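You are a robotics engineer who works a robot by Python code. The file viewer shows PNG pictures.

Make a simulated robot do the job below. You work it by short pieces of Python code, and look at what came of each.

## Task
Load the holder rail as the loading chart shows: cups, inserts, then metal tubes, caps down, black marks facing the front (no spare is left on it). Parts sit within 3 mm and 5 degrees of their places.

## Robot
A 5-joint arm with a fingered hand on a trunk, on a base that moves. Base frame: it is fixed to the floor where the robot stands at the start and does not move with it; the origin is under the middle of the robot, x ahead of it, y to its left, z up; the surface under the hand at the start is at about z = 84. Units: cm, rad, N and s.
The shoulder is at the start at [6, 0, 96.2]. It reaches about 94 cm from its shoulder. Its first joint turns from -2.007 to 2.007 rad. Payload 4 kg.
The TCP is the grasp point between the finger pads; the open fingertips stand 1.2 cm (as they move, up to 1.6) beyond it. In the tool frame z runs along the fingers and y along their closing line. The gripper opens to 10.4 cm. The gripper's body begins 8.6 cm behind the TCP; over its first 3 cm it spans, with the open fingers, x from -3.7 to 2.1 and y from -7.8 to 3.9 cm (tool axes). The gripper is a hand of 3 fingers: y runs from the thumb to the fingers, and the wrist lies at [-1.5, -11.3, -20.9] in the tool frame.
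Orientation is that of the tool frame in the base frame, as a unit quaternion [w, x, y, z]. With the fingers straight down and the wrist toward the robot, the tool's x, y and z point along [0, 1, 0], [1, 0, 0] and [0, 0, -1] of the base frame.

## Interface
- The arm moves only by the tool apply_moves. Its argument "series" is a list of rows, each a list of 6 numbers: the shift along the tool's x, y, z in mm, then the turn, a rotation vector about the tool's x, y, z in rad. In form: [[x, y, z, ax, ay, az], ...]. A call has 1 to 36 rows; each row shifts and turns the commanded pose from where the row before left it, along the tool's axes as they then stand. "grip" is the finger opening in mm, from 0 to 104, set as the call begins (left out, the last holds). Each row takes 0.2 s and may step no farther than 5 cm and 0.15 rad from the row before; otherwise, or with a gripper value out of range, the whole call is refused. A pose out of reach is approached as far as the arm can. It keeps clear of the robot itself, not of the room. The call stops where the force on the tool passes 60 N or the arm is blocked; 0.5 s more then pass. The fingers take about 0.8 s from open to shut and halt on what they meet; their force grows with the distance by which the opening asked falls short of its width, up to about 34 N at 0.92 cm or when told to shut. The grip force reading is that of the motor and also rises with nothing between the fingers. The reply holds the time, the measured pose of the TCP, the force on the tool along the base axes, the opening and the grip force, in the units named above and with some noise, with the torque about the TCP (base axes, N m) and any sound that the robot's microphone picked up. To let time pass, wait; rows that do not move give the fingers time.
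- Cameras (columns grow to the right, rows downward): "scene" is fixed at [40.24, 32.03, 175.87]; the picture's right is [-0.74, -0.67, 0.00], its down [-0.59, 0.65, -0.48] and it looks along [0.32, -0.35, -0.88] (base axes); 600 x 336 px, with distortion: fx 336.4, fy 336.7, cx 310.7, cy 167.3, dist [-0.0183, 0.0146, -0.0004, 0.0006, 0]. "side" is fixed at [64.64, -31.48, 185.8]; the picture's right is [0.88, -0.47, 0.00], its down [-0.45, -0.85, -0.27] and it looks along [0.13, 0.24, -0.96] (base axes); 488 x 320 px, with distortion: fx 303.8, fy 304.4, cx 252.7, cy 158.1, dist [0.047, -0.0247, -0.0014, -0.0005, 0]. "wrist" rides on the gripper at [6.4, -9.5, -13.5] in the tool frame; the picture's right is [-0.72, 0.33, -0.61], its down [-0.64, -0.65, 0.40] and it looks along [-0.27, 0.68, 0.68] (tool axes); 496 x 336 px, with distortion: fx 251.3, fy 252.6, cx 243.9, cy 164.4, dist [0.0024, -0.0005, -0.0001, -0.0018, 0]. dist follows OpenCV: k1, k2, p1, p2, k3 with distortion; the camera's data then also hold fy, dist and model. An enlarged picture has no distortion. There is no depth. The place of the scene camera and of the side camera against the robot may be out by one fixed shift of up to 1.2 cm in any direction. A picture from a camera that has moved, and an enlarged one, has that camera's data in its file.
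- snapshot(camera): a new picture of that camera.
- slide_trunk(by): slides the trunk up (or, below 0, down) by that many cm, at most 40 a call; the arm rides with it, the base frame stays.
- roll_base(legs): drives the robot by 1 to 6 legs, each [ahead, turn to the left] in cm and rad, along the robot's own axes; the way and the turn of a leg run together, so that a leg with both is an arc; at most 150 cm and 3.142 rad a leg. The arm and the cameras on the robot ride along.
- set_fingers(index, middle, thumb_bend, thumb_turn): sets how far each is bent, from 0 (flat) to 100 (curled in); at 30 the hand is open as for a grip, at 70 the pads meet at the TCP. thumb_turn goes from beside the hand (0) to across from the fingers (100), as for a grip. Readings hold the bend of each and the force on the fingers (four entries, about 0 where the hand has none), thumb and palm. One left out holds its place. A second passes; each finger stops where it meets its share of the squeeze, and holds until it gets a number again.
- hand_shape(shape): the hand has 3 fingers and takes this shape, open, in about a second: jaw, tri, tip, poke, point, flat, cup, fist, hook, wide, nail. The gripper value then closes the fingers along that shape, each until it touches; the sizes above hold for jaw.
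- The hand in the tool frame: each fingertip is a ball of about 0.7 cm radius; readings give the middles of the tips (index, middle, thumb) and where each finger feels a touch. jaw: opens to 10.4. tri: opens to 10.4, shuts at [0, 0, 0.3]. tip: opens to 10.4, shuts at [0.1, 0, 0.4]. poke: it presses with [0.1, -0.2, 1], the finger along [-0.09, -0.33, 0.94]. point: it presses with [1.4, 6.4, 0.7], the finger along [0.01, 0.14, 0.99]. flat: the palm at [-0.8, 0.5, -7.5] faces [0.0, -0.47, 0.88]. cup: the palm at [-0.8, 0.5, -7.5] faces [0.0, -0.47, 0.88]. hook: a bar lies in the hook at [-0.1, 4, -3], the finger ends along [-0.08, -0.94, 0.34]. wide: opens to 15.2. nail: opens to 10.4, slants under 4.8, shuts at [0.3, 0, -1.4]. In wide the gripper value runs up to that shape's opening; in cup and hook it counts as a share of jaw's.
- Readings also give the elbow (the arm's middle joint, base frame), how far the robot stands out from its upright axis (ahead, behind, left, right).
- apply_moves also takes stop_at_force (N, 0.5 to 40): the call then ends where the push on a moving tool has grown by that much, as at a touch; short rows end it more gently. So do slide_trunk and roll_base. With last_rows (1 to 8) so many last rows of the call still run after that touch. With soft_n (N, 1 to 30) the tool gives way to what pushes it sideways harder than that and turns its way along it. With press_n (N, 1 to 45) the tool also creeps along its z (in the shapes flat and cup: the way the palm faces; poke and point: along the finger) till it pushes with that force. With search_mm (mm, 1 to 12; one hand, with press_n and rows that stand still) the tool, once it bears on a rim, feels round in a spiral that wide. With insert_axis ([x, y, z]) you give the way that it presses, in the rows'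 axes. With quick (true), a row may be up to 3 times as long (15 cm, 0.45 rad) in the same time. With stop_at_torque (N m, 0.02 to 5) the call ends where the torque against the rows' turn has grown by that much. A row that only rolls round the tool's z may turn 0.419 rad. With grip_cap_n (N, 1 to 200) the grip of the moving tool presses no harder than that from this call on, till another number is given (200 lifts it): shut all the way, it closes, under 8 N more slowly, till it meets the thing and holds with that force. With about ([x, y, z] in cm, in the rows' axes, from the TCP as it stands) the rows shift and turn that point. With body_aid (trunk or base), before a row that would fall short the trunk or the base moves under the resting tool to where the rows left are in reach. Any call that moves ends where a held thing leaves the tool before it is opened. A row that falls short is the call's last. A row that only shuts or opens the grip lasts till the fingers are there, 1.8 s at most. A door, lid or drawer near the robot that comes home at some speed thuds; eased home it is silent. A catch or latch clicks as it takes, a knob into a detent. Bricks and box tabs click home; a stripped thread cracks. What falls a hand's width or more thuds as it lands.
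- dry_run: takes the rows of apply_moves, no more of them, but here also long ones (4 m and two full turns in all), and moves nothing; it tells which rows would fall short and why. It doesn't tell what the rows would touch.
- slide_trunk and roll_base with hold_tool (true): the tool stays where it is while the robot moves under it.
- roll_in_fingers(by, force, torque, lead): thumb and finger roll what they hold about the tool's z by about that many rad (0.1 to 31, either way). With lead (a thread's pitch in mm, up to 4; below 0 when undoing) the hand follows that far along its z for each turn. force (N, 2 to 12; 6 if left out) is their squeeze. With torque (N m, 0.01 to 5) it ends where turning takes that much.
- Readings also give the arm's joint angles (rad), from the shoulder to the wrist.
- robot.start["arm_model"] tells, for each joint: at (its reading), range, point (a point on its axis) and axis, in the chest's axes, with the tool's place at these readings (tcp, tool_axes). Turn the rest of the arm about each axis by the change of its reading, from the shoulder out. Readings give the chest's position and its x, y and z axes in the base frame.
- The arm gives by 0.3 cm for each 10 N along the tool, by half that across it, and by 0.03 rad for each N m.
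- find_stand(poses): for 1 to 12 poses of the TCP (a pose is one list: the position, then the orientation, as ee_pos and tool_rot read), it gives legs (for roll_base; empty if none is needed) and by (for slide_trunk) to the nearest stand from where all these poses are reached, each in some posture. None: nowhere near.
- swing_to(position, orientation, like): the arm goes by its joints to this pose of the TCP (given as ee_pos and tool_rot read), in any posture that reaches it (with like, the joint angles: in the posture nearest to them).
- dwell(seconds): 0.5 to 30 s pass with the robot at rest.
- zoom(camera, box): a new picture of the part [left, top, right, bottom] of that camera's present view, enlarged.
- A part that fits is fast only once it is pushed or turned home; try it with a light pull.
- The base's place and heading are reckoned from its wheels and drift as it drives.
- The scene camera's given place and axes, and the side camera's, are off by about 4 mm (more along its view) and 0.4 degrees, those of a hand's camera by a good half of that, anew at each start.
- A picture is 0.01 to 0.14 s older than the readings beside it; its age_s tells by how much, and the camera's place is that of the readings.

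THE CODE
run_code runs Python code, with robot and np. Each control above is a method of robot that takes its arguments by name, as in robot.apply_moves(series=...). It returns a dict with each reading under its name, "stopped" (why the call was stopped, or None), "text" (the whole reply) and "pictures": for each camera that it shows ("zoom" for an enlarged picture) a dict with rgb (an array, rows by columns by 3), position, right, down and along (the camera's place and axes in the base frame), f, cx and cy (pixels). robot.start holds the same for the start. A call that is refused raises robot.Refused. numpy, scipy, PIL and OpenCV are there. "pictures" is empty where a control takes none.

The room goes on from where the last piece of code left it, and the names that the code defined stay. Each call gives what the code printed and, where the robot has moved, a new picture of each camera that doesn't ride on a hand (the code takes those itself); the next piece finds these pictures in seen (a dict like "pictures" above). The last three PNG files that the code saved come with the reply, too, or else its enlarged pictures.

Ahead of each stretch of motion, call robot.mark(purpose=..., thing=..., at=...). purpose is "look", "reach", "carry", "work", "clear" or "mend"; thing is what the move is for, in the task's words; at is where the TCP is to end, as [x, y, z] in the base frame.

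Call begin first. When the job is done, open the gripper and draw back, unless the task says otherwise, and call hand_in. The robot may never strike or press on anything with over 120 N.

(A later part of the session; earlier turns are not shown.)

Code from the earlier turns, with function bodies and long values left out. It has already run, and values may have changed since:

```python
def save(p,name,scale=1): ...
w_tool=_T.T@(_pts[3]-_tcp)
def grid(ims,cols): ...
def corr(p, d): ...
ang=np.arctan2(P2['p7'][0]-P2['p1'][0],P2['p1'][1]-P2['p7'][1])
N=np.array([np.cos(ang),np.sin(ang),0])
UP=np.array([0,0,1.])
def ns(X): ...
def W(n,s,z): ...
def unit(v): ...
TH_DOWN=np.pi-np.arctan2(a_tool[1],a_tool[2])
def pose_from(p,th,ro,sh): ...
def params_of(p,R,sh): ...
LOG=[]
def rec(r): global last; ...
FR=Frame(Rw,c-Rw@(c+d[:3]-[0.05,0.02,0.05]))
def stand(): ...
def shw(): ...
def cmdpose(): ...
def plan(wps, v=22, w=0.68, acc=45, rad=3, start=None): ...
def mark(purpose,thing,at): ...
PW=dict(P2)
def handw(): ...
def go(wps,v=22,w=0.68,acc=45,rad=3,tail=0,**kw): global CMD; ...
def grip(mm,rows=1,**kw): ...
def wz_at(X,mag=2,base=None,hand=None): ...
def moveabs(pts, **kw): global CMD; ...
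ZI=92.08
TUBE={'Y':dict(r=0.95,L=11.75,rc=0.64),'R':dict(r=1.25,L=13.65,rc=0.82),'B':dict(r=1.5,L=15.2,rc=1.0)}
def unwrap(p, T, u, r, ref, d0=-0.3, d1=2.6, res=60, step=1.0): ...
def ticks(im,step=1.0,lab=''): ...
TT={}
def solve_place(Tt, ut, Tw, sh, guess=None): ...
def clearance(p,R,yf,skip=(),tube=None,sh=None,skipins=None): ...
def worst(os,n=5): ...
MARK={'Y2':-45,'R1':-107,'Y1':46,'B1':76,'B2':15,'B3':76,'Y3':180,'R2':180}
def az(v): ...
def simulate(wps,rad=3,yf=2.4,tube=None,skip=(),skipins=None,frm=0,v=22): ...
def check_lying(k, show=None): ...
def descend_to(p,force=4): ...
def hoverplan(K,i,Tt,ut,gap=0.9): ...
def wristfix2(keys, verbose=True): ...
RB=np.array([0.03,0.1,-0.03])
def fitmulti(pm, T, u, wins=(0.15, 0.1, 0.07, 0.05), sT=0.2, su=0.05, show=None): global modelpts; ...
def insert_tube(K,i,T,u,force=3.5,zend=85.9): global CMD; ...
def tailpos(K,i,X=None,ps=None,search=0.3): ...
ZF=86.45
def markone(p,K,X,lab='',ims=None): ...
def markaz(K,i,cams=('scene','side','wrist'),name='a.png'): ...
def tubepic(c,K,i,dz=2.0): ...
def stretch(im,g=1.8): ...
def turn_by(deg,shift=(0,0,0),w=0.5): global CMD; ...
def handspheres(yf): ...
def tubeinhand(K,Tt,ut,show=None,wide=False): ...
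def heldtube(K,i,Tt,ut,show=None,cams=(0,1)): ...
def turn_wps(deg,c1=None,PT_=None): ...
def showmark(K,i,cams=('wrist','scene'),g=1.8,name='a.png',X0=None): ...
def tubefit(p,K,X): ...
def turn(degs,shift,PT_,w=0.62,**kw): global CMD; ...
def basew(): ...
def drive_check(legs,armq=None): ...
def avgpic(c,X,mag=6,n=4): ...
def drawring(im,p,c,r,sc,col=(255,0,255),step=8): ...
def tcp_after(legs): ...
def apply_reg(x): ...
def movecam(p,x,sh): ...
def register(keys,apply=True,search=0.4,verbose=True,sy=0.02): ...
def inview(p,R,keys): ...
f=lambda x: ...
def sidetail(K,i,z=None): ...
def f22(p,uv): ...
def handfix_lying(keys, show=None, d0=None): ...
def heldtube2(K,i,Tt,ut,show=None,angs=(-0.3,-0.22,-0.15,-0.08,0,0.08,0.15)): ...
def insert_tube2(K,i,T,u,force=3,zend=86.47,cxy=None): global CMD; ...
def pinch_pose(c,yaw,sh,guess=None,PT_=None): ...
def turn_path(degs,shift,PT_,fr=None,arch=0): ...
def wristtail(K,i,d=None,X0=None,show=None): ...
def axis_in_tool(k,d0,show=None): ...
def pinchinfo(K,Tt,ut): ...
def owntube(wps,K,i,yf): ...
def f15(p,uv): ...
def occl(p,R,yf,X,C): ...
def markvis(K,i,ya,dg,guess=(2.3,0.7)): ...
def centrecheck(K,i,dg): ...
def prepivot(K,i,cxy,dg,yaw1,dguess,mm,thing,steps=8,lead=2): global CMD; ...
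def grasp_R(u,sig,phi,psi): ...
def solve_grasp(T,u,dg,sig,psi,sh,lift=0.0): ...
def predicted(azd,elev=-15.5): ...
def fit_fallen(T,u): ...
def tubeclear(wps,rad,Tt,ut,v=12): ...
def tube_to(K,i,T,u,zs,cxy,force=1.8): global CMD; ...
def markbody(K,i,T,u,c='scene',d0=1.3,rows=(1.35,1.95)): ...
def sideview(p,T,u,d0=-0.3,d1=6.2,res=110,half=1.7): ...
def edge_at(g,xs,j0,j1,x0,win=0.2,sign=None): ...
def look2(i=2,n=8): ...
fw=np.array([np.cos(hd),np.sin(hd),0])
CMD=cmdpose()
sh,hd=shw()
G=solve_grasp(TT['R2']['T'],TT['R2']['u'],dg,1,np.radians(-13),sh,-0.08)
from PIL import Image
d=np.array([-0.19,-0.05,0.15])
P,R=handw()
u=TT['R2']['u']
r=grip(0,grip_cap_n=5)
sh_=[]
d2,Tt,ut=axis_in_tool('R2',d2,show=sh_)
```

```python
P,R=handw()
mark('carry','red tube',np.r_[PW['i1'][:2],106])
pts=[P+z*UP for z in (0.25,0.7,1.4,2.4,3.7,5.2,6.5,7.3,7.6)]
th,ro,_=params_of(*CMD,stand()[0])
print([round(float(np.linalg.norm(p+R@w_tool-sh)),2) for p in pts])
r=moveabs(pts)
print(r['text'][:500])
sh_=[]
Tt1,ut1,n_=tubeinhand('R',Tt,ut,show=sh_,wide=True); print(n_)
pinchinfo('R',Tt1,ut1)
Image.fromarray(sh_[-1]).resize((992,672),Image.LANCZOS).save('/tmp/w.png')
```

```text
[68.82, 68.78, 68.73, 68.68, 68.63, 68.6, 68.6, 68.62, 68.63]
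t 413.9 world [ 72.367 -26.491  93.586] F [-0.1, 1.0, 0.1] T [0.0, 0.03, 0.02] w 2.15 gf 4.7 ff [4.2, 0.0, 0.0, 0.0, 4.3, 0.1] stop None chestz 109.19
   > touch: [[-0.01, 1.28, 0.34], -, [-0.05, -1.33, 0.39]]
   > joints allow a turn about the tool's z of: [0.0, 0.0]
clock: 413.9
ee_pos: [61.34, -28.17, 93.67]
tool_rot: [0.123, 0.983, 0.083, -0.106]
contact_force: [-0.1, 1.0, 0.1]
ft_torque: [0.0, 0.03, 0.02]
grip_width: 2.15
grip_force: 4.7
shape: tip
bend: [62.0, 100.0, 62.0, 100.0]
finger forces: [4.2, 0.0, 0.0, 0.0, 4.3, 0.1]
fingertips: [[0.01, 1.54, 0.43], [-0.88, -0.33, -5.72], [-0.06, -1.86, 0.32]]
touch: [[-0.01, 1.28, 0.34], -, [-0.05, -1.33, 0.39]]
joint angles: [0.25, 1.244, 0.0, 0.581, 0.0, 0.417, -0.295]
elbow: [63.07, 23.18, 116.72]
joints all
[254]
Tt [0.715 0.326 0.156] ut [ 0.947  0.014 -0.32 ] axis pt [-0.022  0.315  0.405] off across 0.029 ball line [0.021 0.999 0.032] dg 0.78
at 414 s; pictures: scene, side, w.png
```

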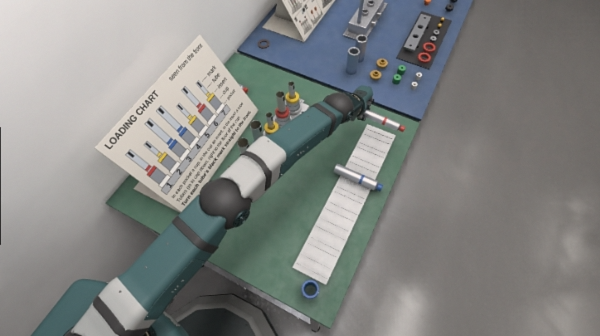

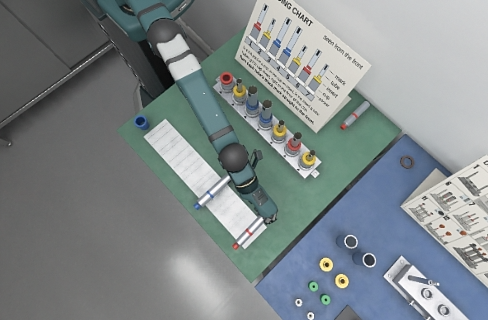

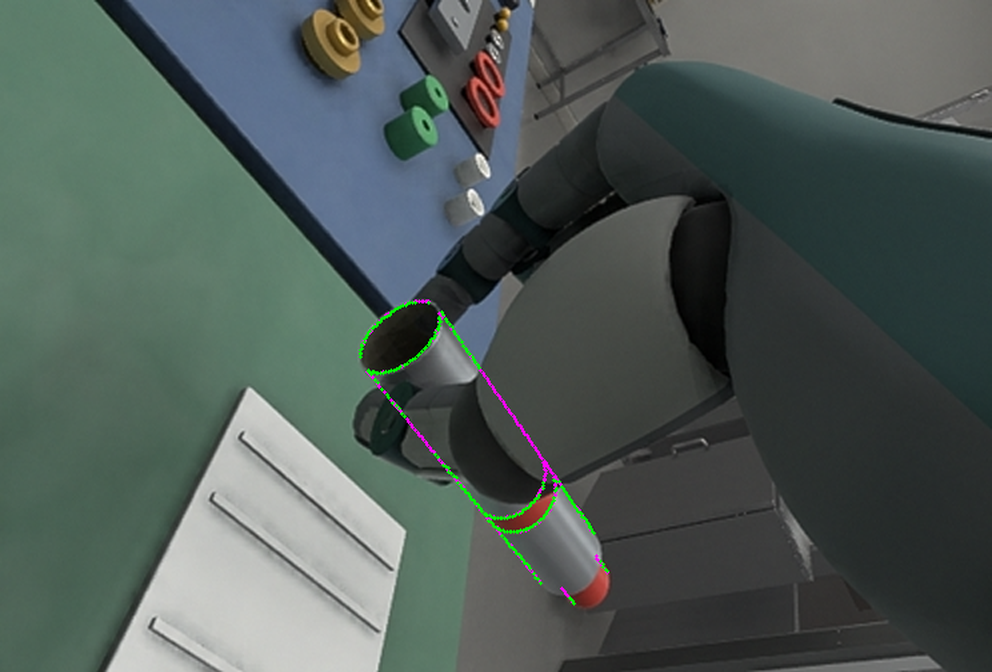

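```python
Tt,ut=0.5*(Tt+Tt1),ut1
Tt[1]=0.05
for back in (8,10.5,13,16):
    shf=sh-back*fw
    o=solve_place(Tt,ut,np.r_[PW['i1'][:2],ZI+1.1+TUBE['R']['L']],shf)
    o2=solve_place(Tt,ut,np.r_[PW['i1'][:2],ZF+TUBE['R']['L']],shf)
    for x in (o,o2):
        Rm=pose_from(x['p'],x['th'],x['ro'],shf)
        print(back,x['p'],round(x['th'],3),round(x['ro'],3),'D',np.linalg.norm(x['p']+Rm@w_tool-shf).round(1),'y az',az(Rm[:,1]))
    p=np.r_[PW['i1'][:2],ZF+TUBE['R']['L']-1.0];Rm=pose_from(p,TH_DOWN,0,shf);print('   zdown D',np.linalg.norm(p+Rm@w_tool-shf).round(1),az(Rm[:,1]))
print(MARK)
```

```text
8 [ 83.411  21.49  106.107] 1.82 1.359 D 24.1 y az -141.21348289466403
8 [83.411 21.49  99.377] 1.82 1.359 D 24.5 y az -141.21348289466403
   zdown D 37.7 -86.93389040511815
10.5 [ 83.411  21.49  106.107] 1.82 1.359 D 26.6 y az -141.17763574111774
10.5 [83.411 21.49  99.377] 1.82 1.359 D 26.9 y az -141.17763574111774
   zdown D 40.1 -87.0454730602524
13 [ 83.411  21.49  106.107] 1.82 1.359 D 29.1 y az -141.14521683256365
13 [83.411 21.49  99.377] 1.82 1.359 D 29.4 y az -141.14521683256365
   zdown D 42.5 -87.14642835823038
16 [ 83.411  21.489 106.107] 1.82 1.359 D 32.1 y az -141.11018433689492
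16 [83.411 21.489 99.377] 1.82 1.359 D 32.4 y az -141.11018433689492
   zdown D 45.4 -87.25556708311456
{'Y2': -45, 'R1': -107, 'Y1': 46.5, 'B1': 76.5, 'B2': 16, 'B3': 76, 'Y3': 207, 'R2': 165}
at 414 s; pictures: none, as the robot has not moved
```

```python
xs=[(l['robot x, y, heading']) for l in LOG if 'robot x, y, heading' in l]
u_=[]
for x in xs:
    if not u_ or np.abs(np.array(x)-np.array(u_[-1])).max()>0.5: u_.append(x)
for x in u_: print(x, ns(FR.w(np.r_[x[:2],0])))
p=robot.snapshot(camera='side')['pictures']['side']
Image.fromarray(p['rgb']).resize((1464,960),Image.LANCZOS).save('/tmp/a.png')
p=robot.snapshot(camera='scene')['pictures']['scene']
Image.fromarray(p['rgb']).resize((1500,840),Image.LANCZOS).save('/tmp/b.png')
```

```text
[-0.12, -0.02, 0.0] [ 8.005 -5.076 -0.084]
[21.94, -15.54, 0.134] [ 26.609 -24.605  -0.084]
[34.96, 69.17, 0.316] [55.921 55.932 -0.084]
[60.78, 72.3, -1.361] [81.855 53.959 -0.084]
[62.86, 62.32, -1.362] [81.946 43.765 -0.084]
at 414 s; pictures: a.png, b.png
```

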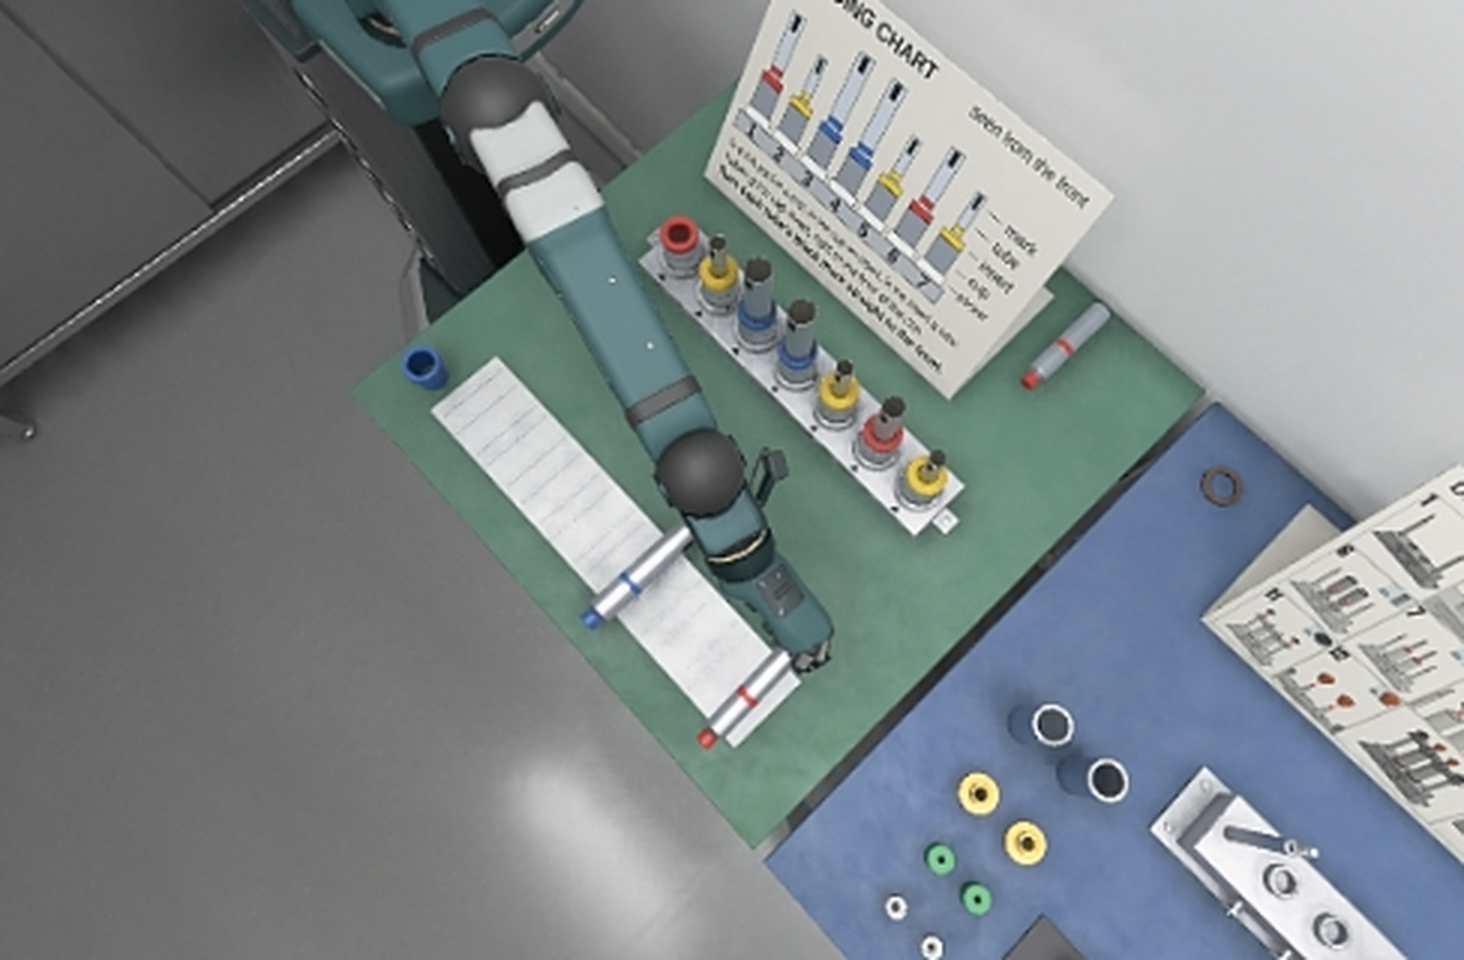

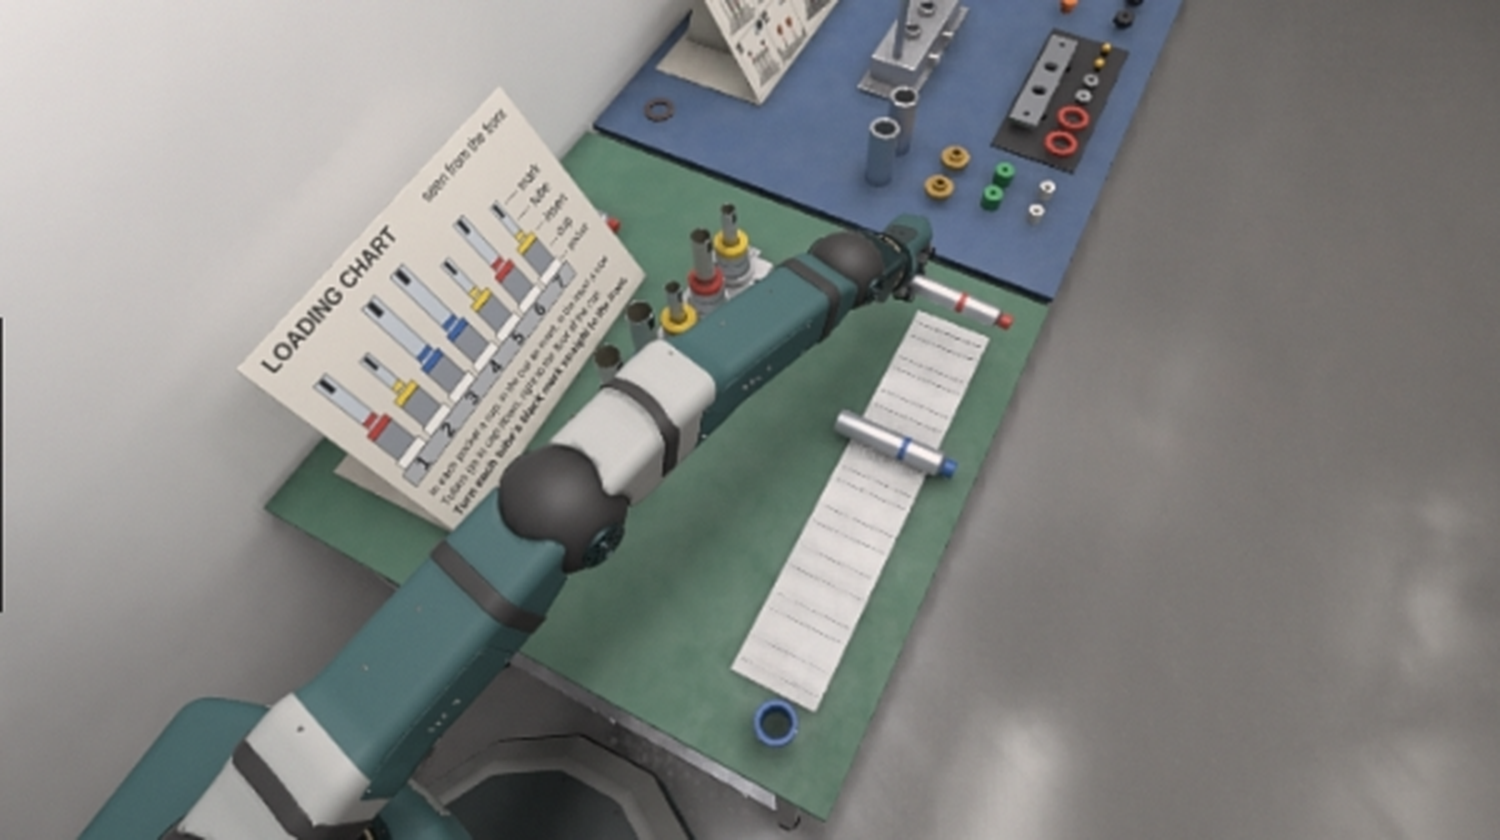

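```python
P,R=handw()
for b in (0,5,10,14):
    print(b,worst([clearance(P-b*fw,R,2.0,('R2',),(Tt,ut,'R'),sh-b*fw)],4))
r=rec(robot.roll_base(legs=[[-14,0]]))
print(r['text'][:520])
CMD=cmdpose(); sh,hd=shw(); print(ns(sh),np.degrees(hd-ang),handw()[0])
LYING=['B3']
sh_=[]
Tt2,ut2,n_=tubeinhand('R',Tt1,ut1,show=sh_,wide=True); print(n_)
pinchinfo('R',Tt2,ut2)
Image.fromarray(sh_[-1]).resize((992,672),Image.LANCZOS).save('/tmp/w.png')
```

```text
0 {'held-table': 6.76, 'table': 7.85, 'tube6': 11.13, 'tube5': 12.49}
5 {'held-table': 6.76, 'table': 7.85, 'B3': 10.01, 'held-B3': 11.45}
10 {'B3': 6.47, 'held-table': 6.76, 'held-B3': 7.14, 'table': 7.85}
14 {'held-B3': 4.37, 'B3': 4.53, 'held-table': 6.76, 'table': 7.85}
clock: 415.3
ee_pos: [58.05, -14.17, 93.53]
tool_rot: [0.123, 0.983, 0.083, -0.105]
contact_force: [-0.4, 0.3, -0.1]
ft_torque: [0.02, 0.0, 0.02]
grip_width: 2.15
grip_force: 5.1
shape: tip
bend: [62.0, 100.0, 62.0, 100.0]
finger forces: [4.3, 0.0, 0.0, 0.1, 4.3, 0.0]
fingertips: [[0.01, 1.54, 0.43], [-0.88, -0.33, -5.72], [-0.06, -1.86, 0.32]]
touch: [[0.06, 1.15, 0.31], -, [0.06, -1.28, 0.31]]
joint angles: [0.251, 1.246, 0.0, 0.579, 0.0, 0.417, -0.295]
elbow: [59.91, 37.31, 116.53]
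trunk travel left (down, up): 
[ 82.138  51.9   109.226] -89.530925939569 [ 68.063 -12.675  93.497]
[257]
Tt [0.734 0.307 0.151] ut [ 0.947  0.012 -0.322] axis pt [-0.02   0.297  0.408] off across 0.032 ball line [0.021 0.999 0.032] dg 0.8
at 415 s; pictures: scene, side, w.png
```

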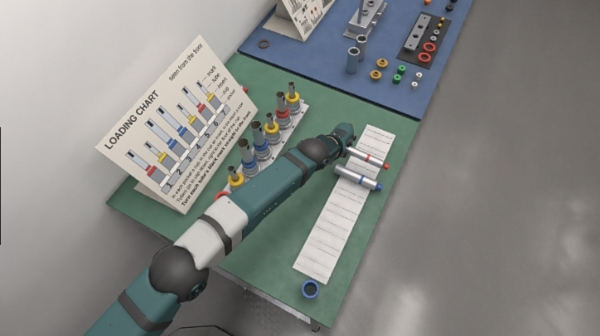

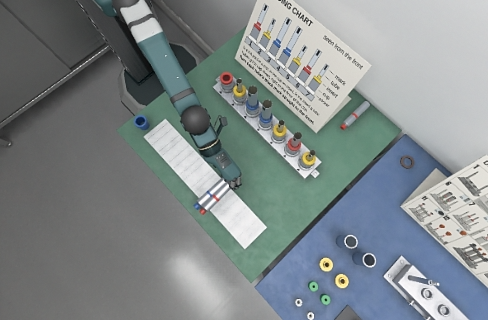

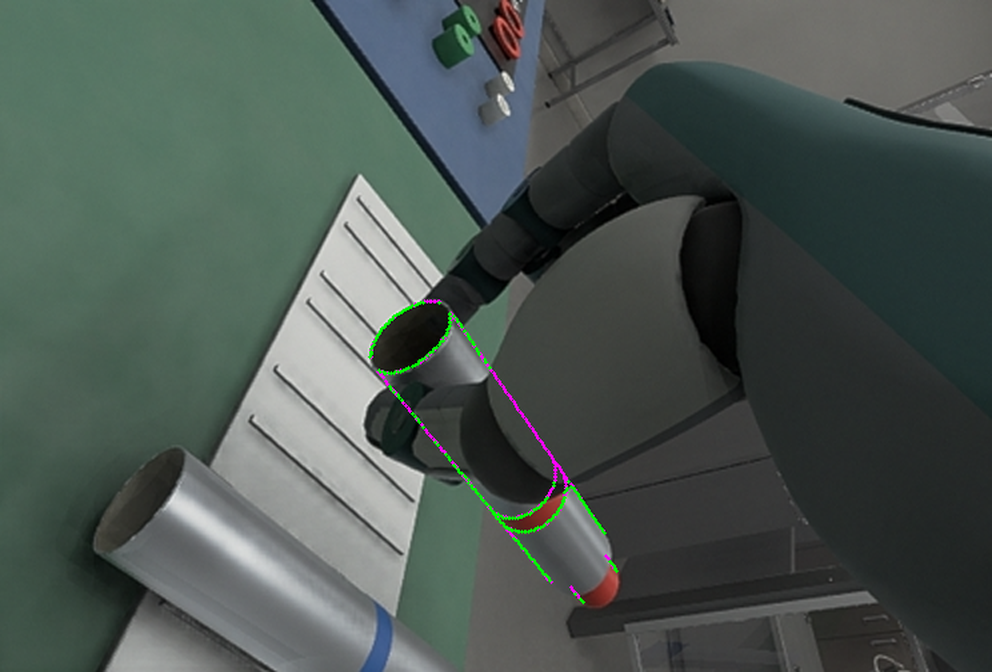

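```python
Tt=np.array([0.8,0.02,0.08]);ut=unit(ut2+np.array([0,-0.012,0]))
H=hoverplan('R',1,Tt,ut,gap=1.2);print(H['p'],H['th'],H['ro'],ns(H['p']),ns(handw()[0]),ns(PW['i1']),ns(PW['i2']))
P,R=handw();th,ro,_=params_of(P,R,sh);hp=ns(H['p']);p0=ns(P)
wps=[(W(p0[0]+1.5,p0[1]+8,p0[2]+7.5),th-0.05,ro+0.35),(W(hp[0]-9,hp[1]-6,hp[2]+2.0),H['th']+0.12,H['ro']-0.22),(H['p']+0.7*UP-2.0*N,H['th'],H['ro']),(H['p'],H['th'],H['ro'])]
rows=simulate(wps,rad=5,yf=2.0,tube=(Tt,ut,'R'),v=18)
_,poses=plan(wps,v=18,rad=5,start=CMD)
print([round(float(np.linalg.norm(a+b@w_tool-stand()[0])),1) for a,b in poses])
print(robot.dry_run(series=rows)['text'][:400])
```

```text
[ 83.397  21.476 106.198] 1.8307270478398445 1.3684236318536953 [ 86.108  -1.344 106.198] [ 62.288 -30.223  93.497] [86.301 -1.616 92.08 ] [86.486 -8.212 92.08 ]
rows 17 max step 33.6 0.13 {'held-ins1': 0.63, 'held-ins2': 3.44, 'held-B3': 4.17, 'held-tube2': 4.19, 'B3': 4.72, 'held-table': 6.97}
[67.6, 65.5, 62.8, 60.0, 57.3, 54.6, 51.9, 49.3, 46.7, 44.1, 41.6, 38.9, 35.7, 32.8, 31.0, 30.4, 30.4]
every row is in reach
fingertips at the last pose, as now bent (base frame): [[75.0, 17.4, 106.1], [71.6, 22.8, 107.3], [77.2, 20.2, 106.2]]
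at 415 s; pictures: scene, side
```

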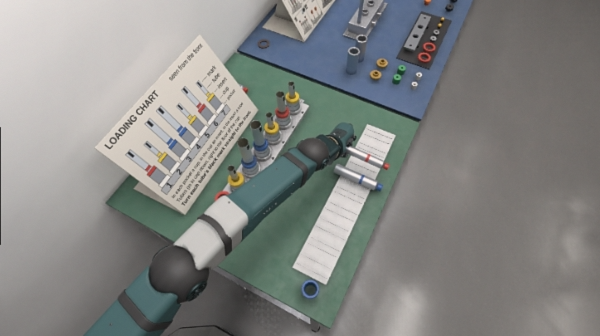

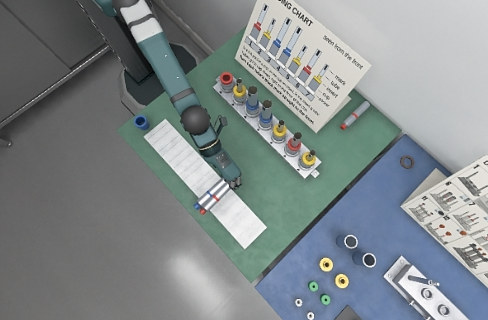

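```python
r=go(wps,v=18,rad=5)
print(r['text'][:520])
sh_=[]
T,u,d=heldtube2('R',1,Tt,ut,show=sh_)
ims=[np.array(Image.fromarray(x).resize((732,496),Image.LANCZOS)) for x in sh_]
print(len(ims))
Image.fromarray(grid(ims,2) if not isinstance(grid(ims,2),Image.Image) else np.array(grid(ims,2))).save('/tmp/w.png')
```

```text
t 419.2 world [ 83.341  21.42  106.206] F [0.8, -0.9, 0.2] T [0.0, 0.0, -0.02] w 2.18 gf 4.9 ff [4.7, 0.1, 0.0, 0.0, 4.7, 0.0] stop None chestz 109.27
   > touch: [[-0.01, 1.25, 0.33], -, [-0.06, -1.29, 0.39]]
   > joints allow a turn about the tool's z of: [0.0, 0.0]
clock: 419.2
ee_pos: [75.69, 18.84, 106.29]
tool_rot: [0.2, 0.764, -0.278, 0.547]
contact_force: [0.8, -0.9, 0.2]
ft_torque: [0.0, 0.0, -0.02]
grip_width: 2.18
grip_force: 4.9
shape: tip
bend: [62.0, 100.0, 62.0, 100.0]
finger forces: [4.7, 0.1, 0.0, 0.0, 4.7, 0.0]
fingertips: [[0.01, 1.54, 0.43], [-0.88, -0.33, -5.72], [0.05, -1.78, 0.28]]
touch: [[-0.01, 1.25, 0.33], -, [-0.06, -1.29, 0.39]]
joint angles: [0.005, 0.227, 0.0, 2.452, 0.0, -0.848, 1.368]
elbow: [63.7, 59.32, 141.56]
joints allow a turn about the too
   ring i1 [-0.119 -0.11   0.04 ] [140]
   ring i2 [-0.148 -0.077  0.105] [70]
   ring i3 [ 0.001 -0.111  0.067] [57]
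   tail tri [ 83.428  21.346 107.047] 0.014
    -0.3 [ 83.411  21.395 107.059] [ 0.219 -0.151  0.964] [131, 132, 119]
    -0.22 [ 83.38   21.399 107.085] [ 0.172 -0.098  0.98 ] [120, 138, 129]
    -0.15 [ 83.407  21.376 107.124] [ 0.116 -0.061  0.991] [125, 137, 123]
    -0.08 [ 83.469  21.344 107.078] [ 0.052 -0.029  0.998] [162, 145, 177]
    0 [ 83.425  21.383 107.093] [-0.002 -0.002  1.   ] [231, 170, 310]
    0.08 [ 83.365  21.411 107.029] [-0.068  0.032  0.997] [157, 200, 118]
    0.15 [ 83.353  21.415 106.951] [-0.122  0.101  0.987] [160, 174, 100]
  camshift [ 0.028 -0.052 -0.003] 1 all [ 83.423  21.384 107.093] [-0.003 -0.002  1.   ] [237, 177, 309] cap off [-0.198  0.146  1.364] ut [ 0.946  0.004 -0.323]
3
at 419 s; pictures: scene, side, w.png
```

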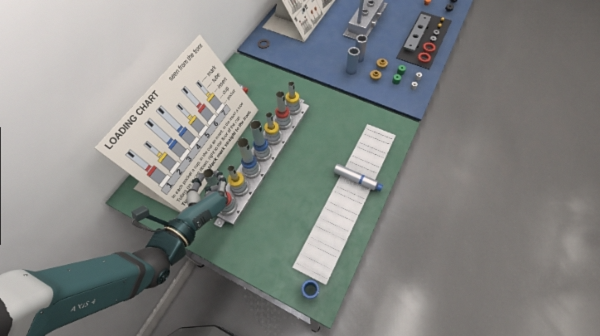

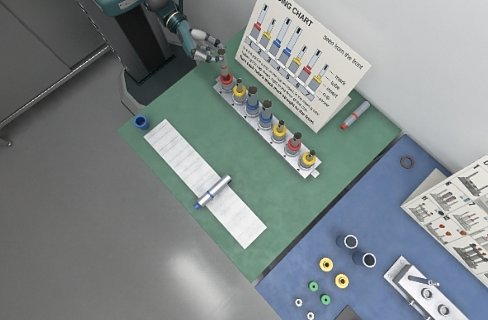

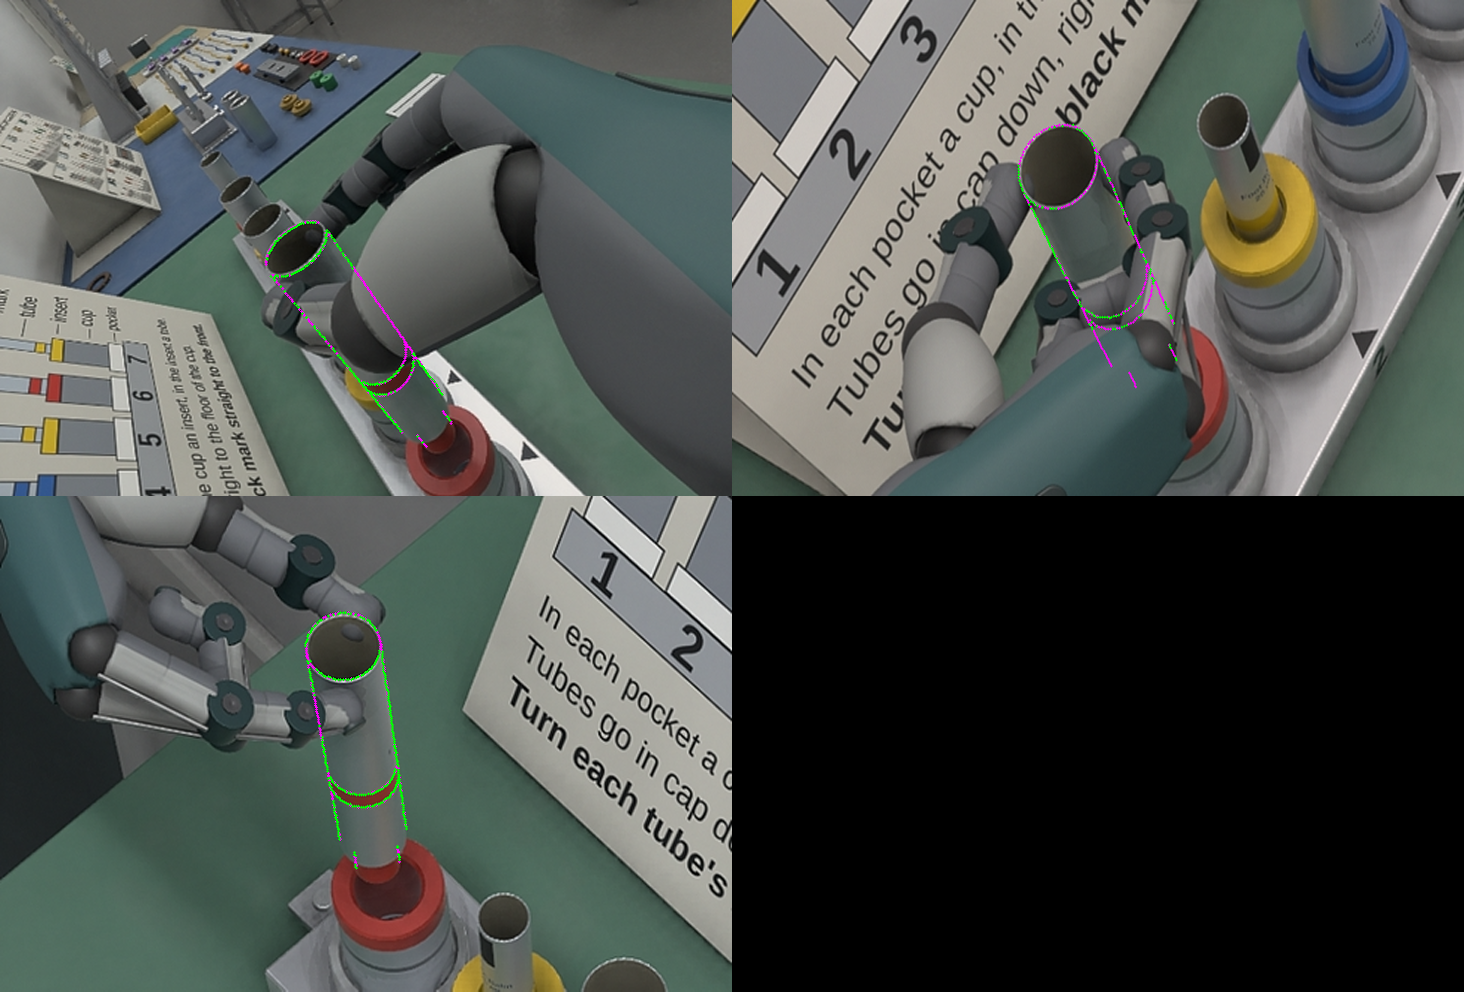

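```python
print(TUBE['R'], PW['i1']-PW['p1'])
P,R=handw();Tt=R.T@(T-P-d);ut=R.T@u;pinchinfo('R',Tt,ut)
r=tube_to('R',1,T,u,[93.2,92.8,92.35,91.9,91.6],PW['i1'][:2])
sh_=[]
T,u,d=heldtube2('R',1,Tt,ut,show=sh_,angs=(-0.04,0,0.04))
ims=[np.array(Image.fromarray(x).resize((732,496),Image.LANCZOS)) for x in sh_]
Image.fromarray(np.array(grid(ims,2))).save('/tmp/w.png')
```

```text
{'r': 1.25, 'L': 13.65, 'rc': 0.82} [-0.066 -0.051  4.845]
Tt [ 0.857  0.034 -0.269] ut [ 0.946  0.004 -0.323] axis pt [-0.075  0.031  0.049] off across -0.323 ball line [-0.012  0.999  0.045] dg 0.98
{'tube2': 6.82, 'tube3': 9.82, 'ins1': 11.35, 'ins2': 11.85}
t 420.7 world [ 83.559  21.315 104.176] F [-0.1, -0.2, -0.3] T [0.02, -0.02, 0.02] w 2.18 gf 5.0 ff [4.7, 0.0, 0.0, 0.0, 4.7, 0.1] stop None chestz 109.27
   > touch: [[-0.03, 1.22, 0.29], -, [-0.04, -1.33, 0.44]]
   > joints allow a turn about the tool's z of: [0.0, 0.0]
   ring i1 [-0.214 -0.141 -0.132] [160]
   ring i2 [ 0.014  0.131 -0.146] [60]
   ring i3 [ 0.089  0.127 -0.045] [77]
   tail tri [ 83.734  21.292 105.261] 0.0
    -0.04 [ 83.748  21.322 105.319] [ 0.001 -0.002  1.   ] [233, 197, 312]
    0 [ 83.748  21.321 105.32 ] [ 0.001 -0.002  1.   ] [235, 201, 315]
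    0.04 [ 83.747  21.321 105.321] [-0.    -0.002  1.   ] [232, 203, 311]
  camshift [ 0.12  -0.061 -0.114] 1 all [ 83.748  21.321 105.321] [ 0.001 -0.003  1.   ] [234, 201, 314] cap off [ 0.085  0.092 -0.409] ut [ 0.947  0.005 -0.321]
at 421 s; pictures: scene, side, w.png
```

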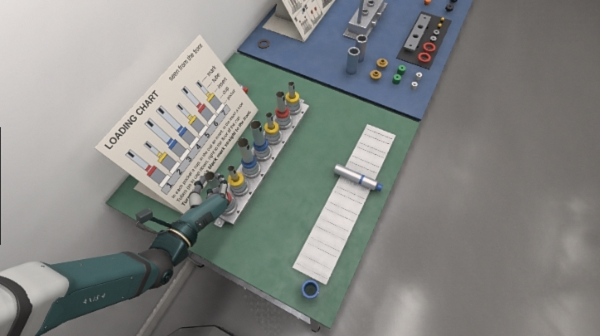

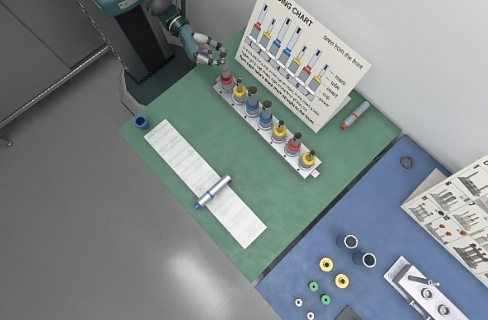

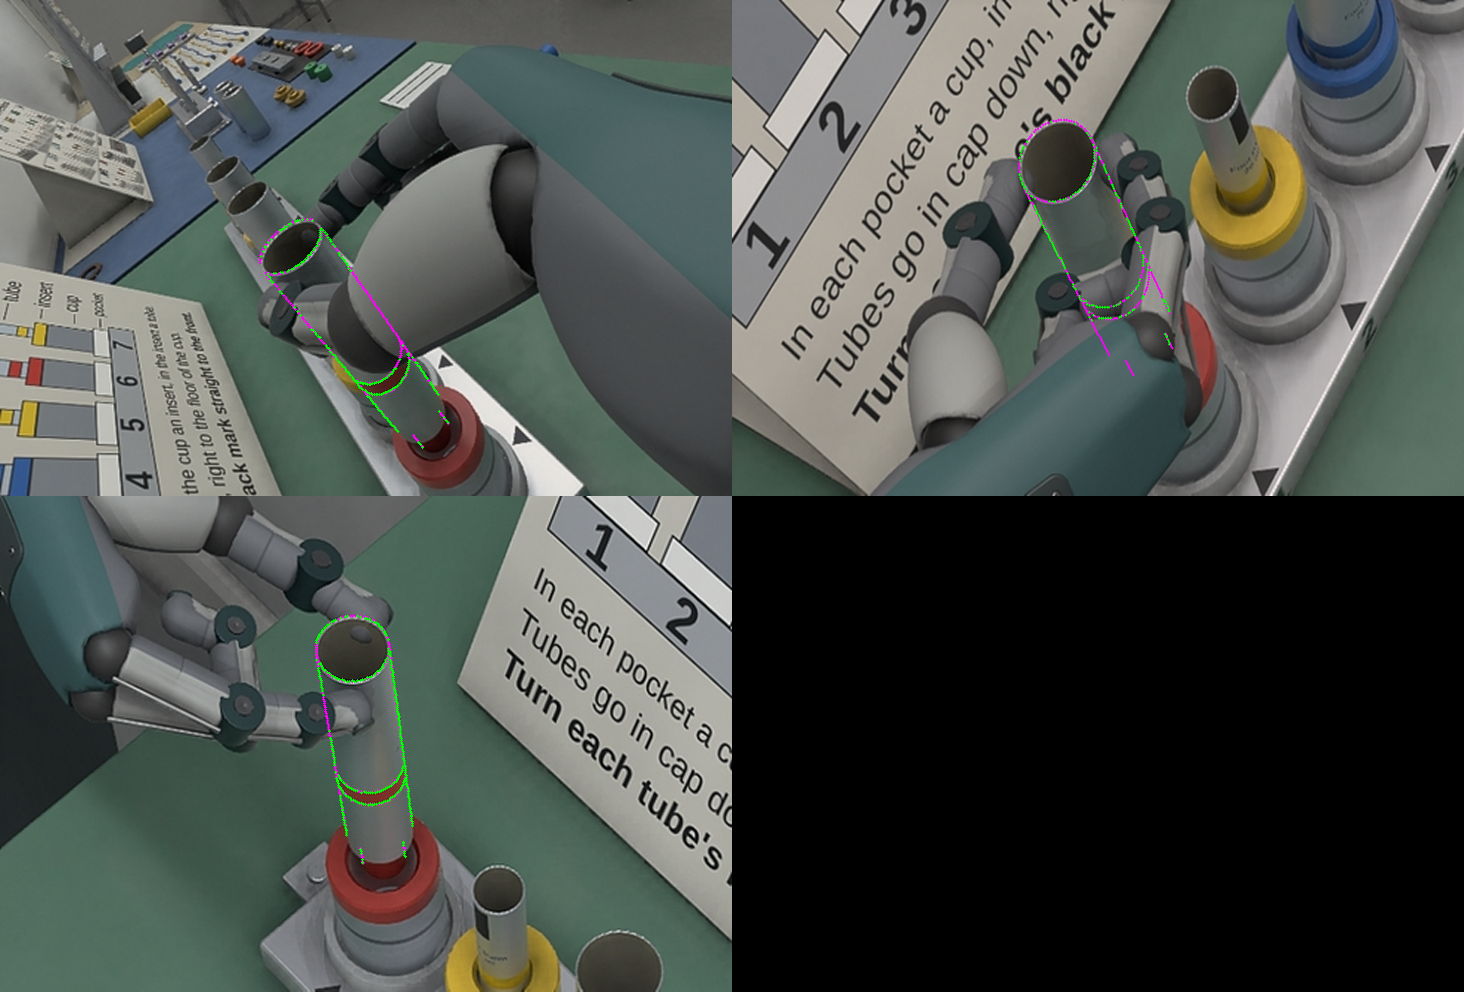

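```python
print(FR.w(last['ee_pos'])-handw()[0]-RB)
Tt_,ut_=insert_tube2('R',1,T,u,force=3,zend=86.42)
print(last['text'][:420] if 'text' in last else last)
print(FR.w(last['ee_pos'])-handw()[0]-RB)
sh_=[]
T,u,d=heldtube2('R',1,Tt,ut,show=sh_,angs=(0,))
print('cap z',T[2]-13.65,'off pocket',(T-13.65*u-PW['p1'])[:2],(T-PW['p1'])[:2])
ims=[np.array(Image.fromarray(x).resize((732,496),Image.LANCZOS)) for x in sh_]
Image.fromarray(np.array(grid(ims,2))).save('/tmp/w.png')
```

```text
[-0.099 -0.14  -0.148]
{'tube2': 3.55, 'ins1': 6.1, 'ins2': 6.83, 'tube3': 9.37}
t 423.7 world [83.623 21.259 99.066] F [0.5, 0.5, -0.2] T [-0.02, 0.0, 0.03] w 2.11 gf 5.2 ff [4.5, 0.0, 0.0, 0.1, 4.6, 0.0] stop None chestz 109.27
   > touch: [[-0.05, 1.39, 0.3], -, [-0.02, -1.18, 0.26]]
   > joints allow a turn about the tool's z of: [0.0, 0.0]
cap end z about 86.41999999998774 y az -141.05611017411744
clock: 423.7
ee_pos: [75.96, 18.66, 99.15]
tool_rot: [0.199, 0.765, -0.277, 0.546]
contact_force: [0.5, 0.5, -0.2]
ft_torque: [-0.02, 0.0, 0.03]
grip_width: 2.11
grip_force: 5.2
shape: tip
bend: [61.0, 100.0, 61.0, 100.0]
finger forces: [4.5, 0.0, 0.0, 0.1, 4.6, 0.0]
fingertips: [[-0.04, 1.62, 0.41], [-0.88, -0.33, -5.72], [-0.04, -1.83, 0.15]]
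touch: [[-0.05, 1.39, 0.3], -, [-0.02, -1.18, 0.26]]
joint angles: [0.003
[-0.01  -0.187 -0.008]
   ring i1 [-0.092 -0.118 -0.117] [151]
   ring i2 [ 0.042 -0.037 -0.161] [80]
   ring i3 [-0.049 -0.103  0.009] [100]
   tail tri [ 83.672  21.141 100.053] 0.007
    0 [ 83.685  21.16  100.138] [ 0.008 -0.001  1.   ] [192, 224, 275]
  camshift [ 0.094 -0.137  0.025] 1 all [ 83.686  21.157 100.141] [ 0.008 -0.002  1.   ] [201, 226, 276] cap off [-0.074 -0.083 -5.589] ut [ 0.949  0.002 -0.314]
cap z 86.49070250514055 off pocket [-0.14  -0.135] [-0.036 -0.158]
at 424 s; pictures: scene, side, w.png
```

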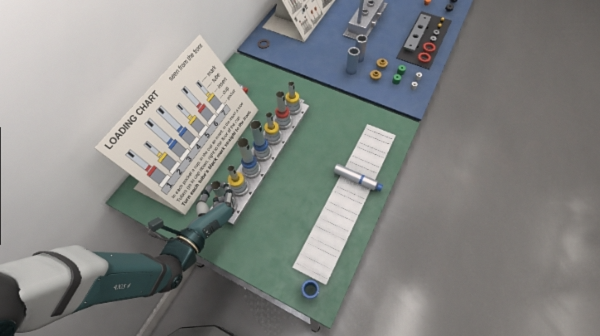

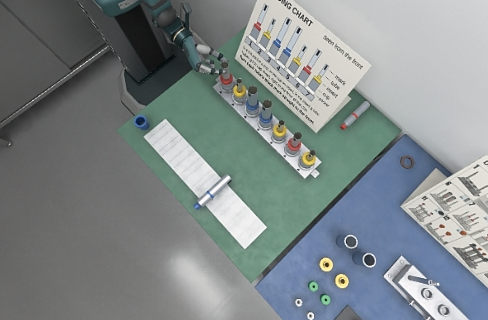

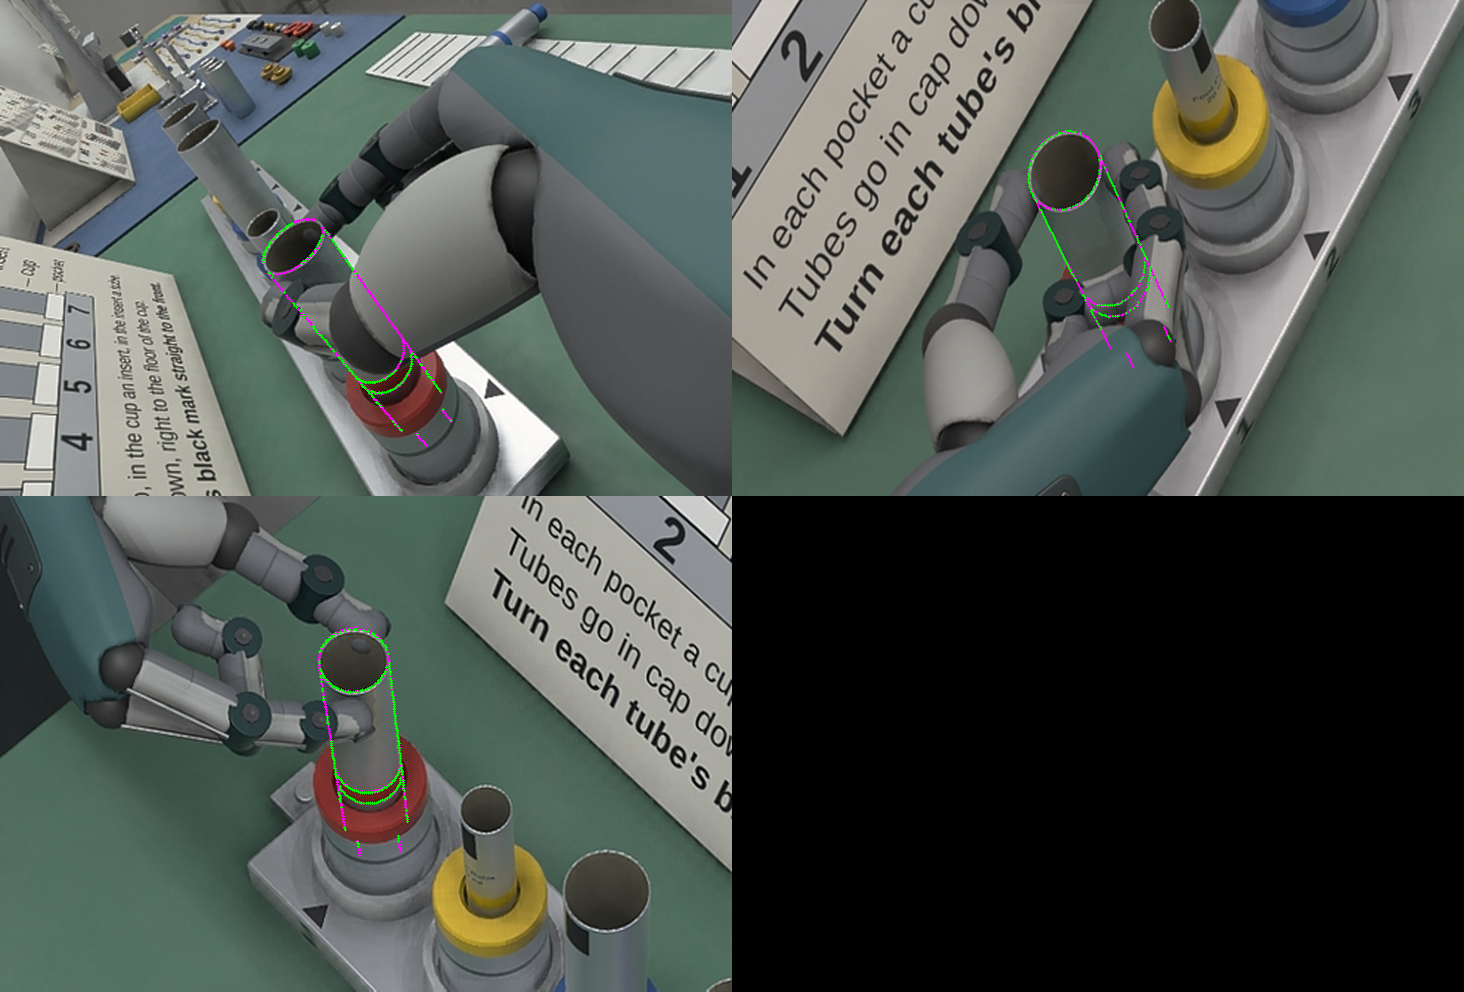

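```python
ims=[]
for c in ('wrist','scene','side'):
    p=corr(wz_at(T-2.5*u,3.0),np.r_[d,0,0,0]) if c=='wrist' else avgpic(c,T-3*u,6,3)
    im,vis=unwrap(p,T,u,1.25,-N,d1=6.9,res=45,step=0.25); ims.append(ticks(stretch(im,1.6),0.25,c))
save(grid(ims,1),'a.png')
```

```text
at 424 s; pictures: a.png
```

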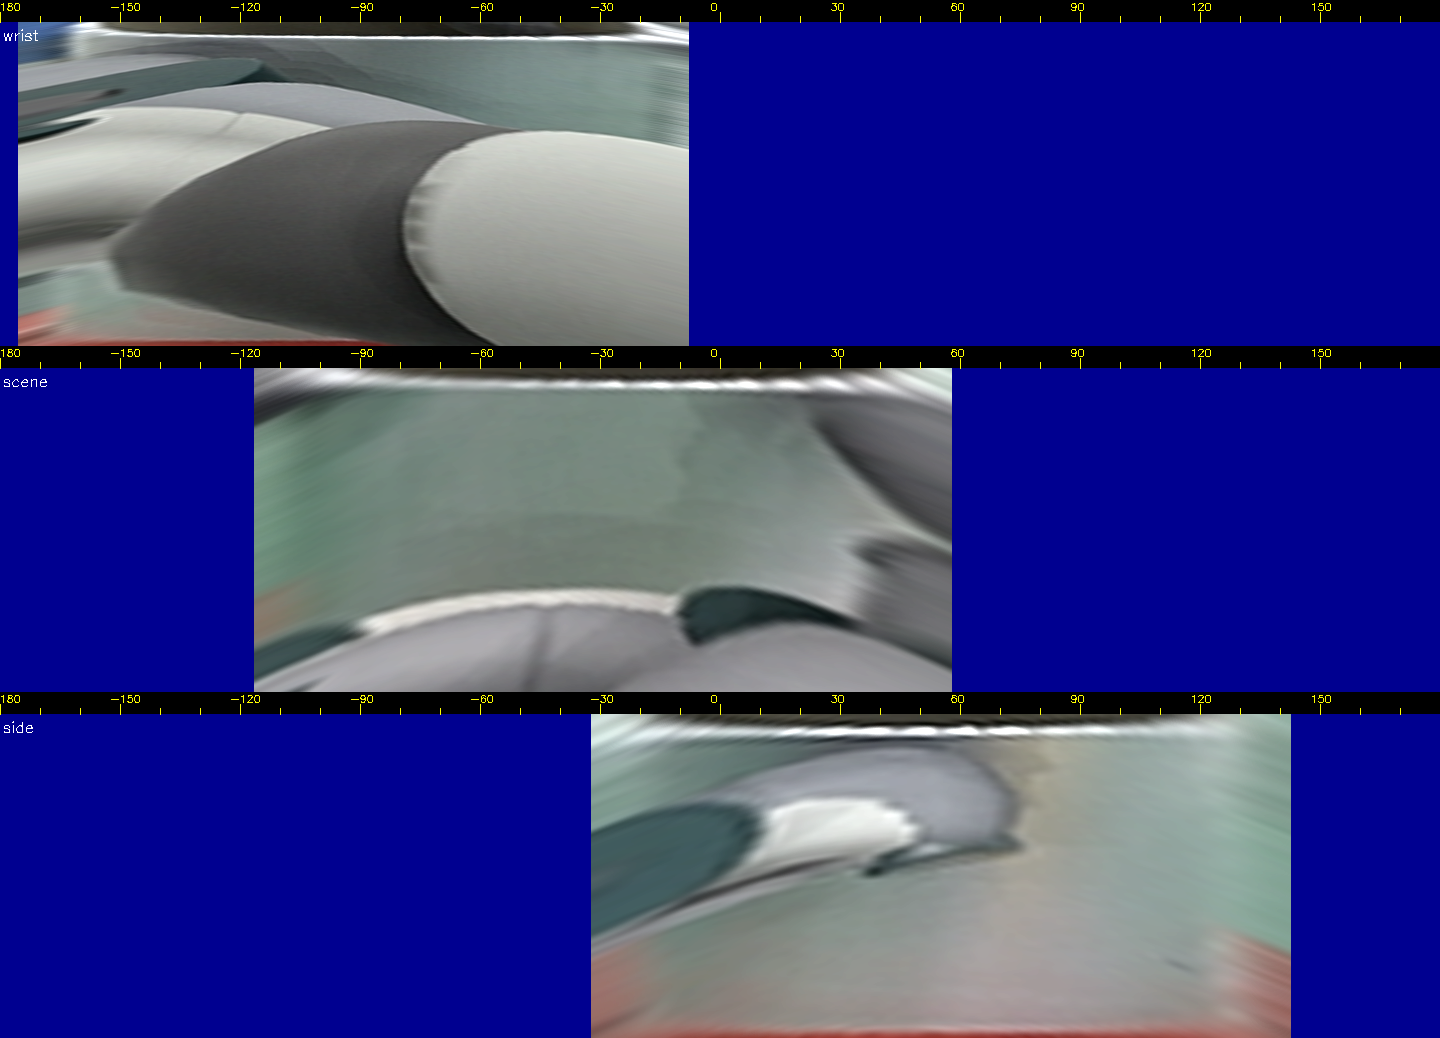

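```python
ims=[]
for c in ('scene','side'):
    p,X=tubepic(c,'R',6,dz=3.4); T6,u6,q=tubefit(p,'R',X)
    im,vis=unwrap(p,T6,u6,1.25,-N,d1=6.9,res=45,step=0.25); ims.append(ticks(stretch(im,1.6),0.25,c+' 6'))
p=avgpic('side',T-3*u,6,6)
im,vis=unwrap(p,T,u,1.25,-N,d1=6.9,res=45,step=0.25); ims.append(ticks(stretch(im,1.6),0.25,'side 1'))
save(grid(ims,1),'a.png'); save(p,'b.png',3)
```

```text
at 424 s; pictures: a.png, b.png
```

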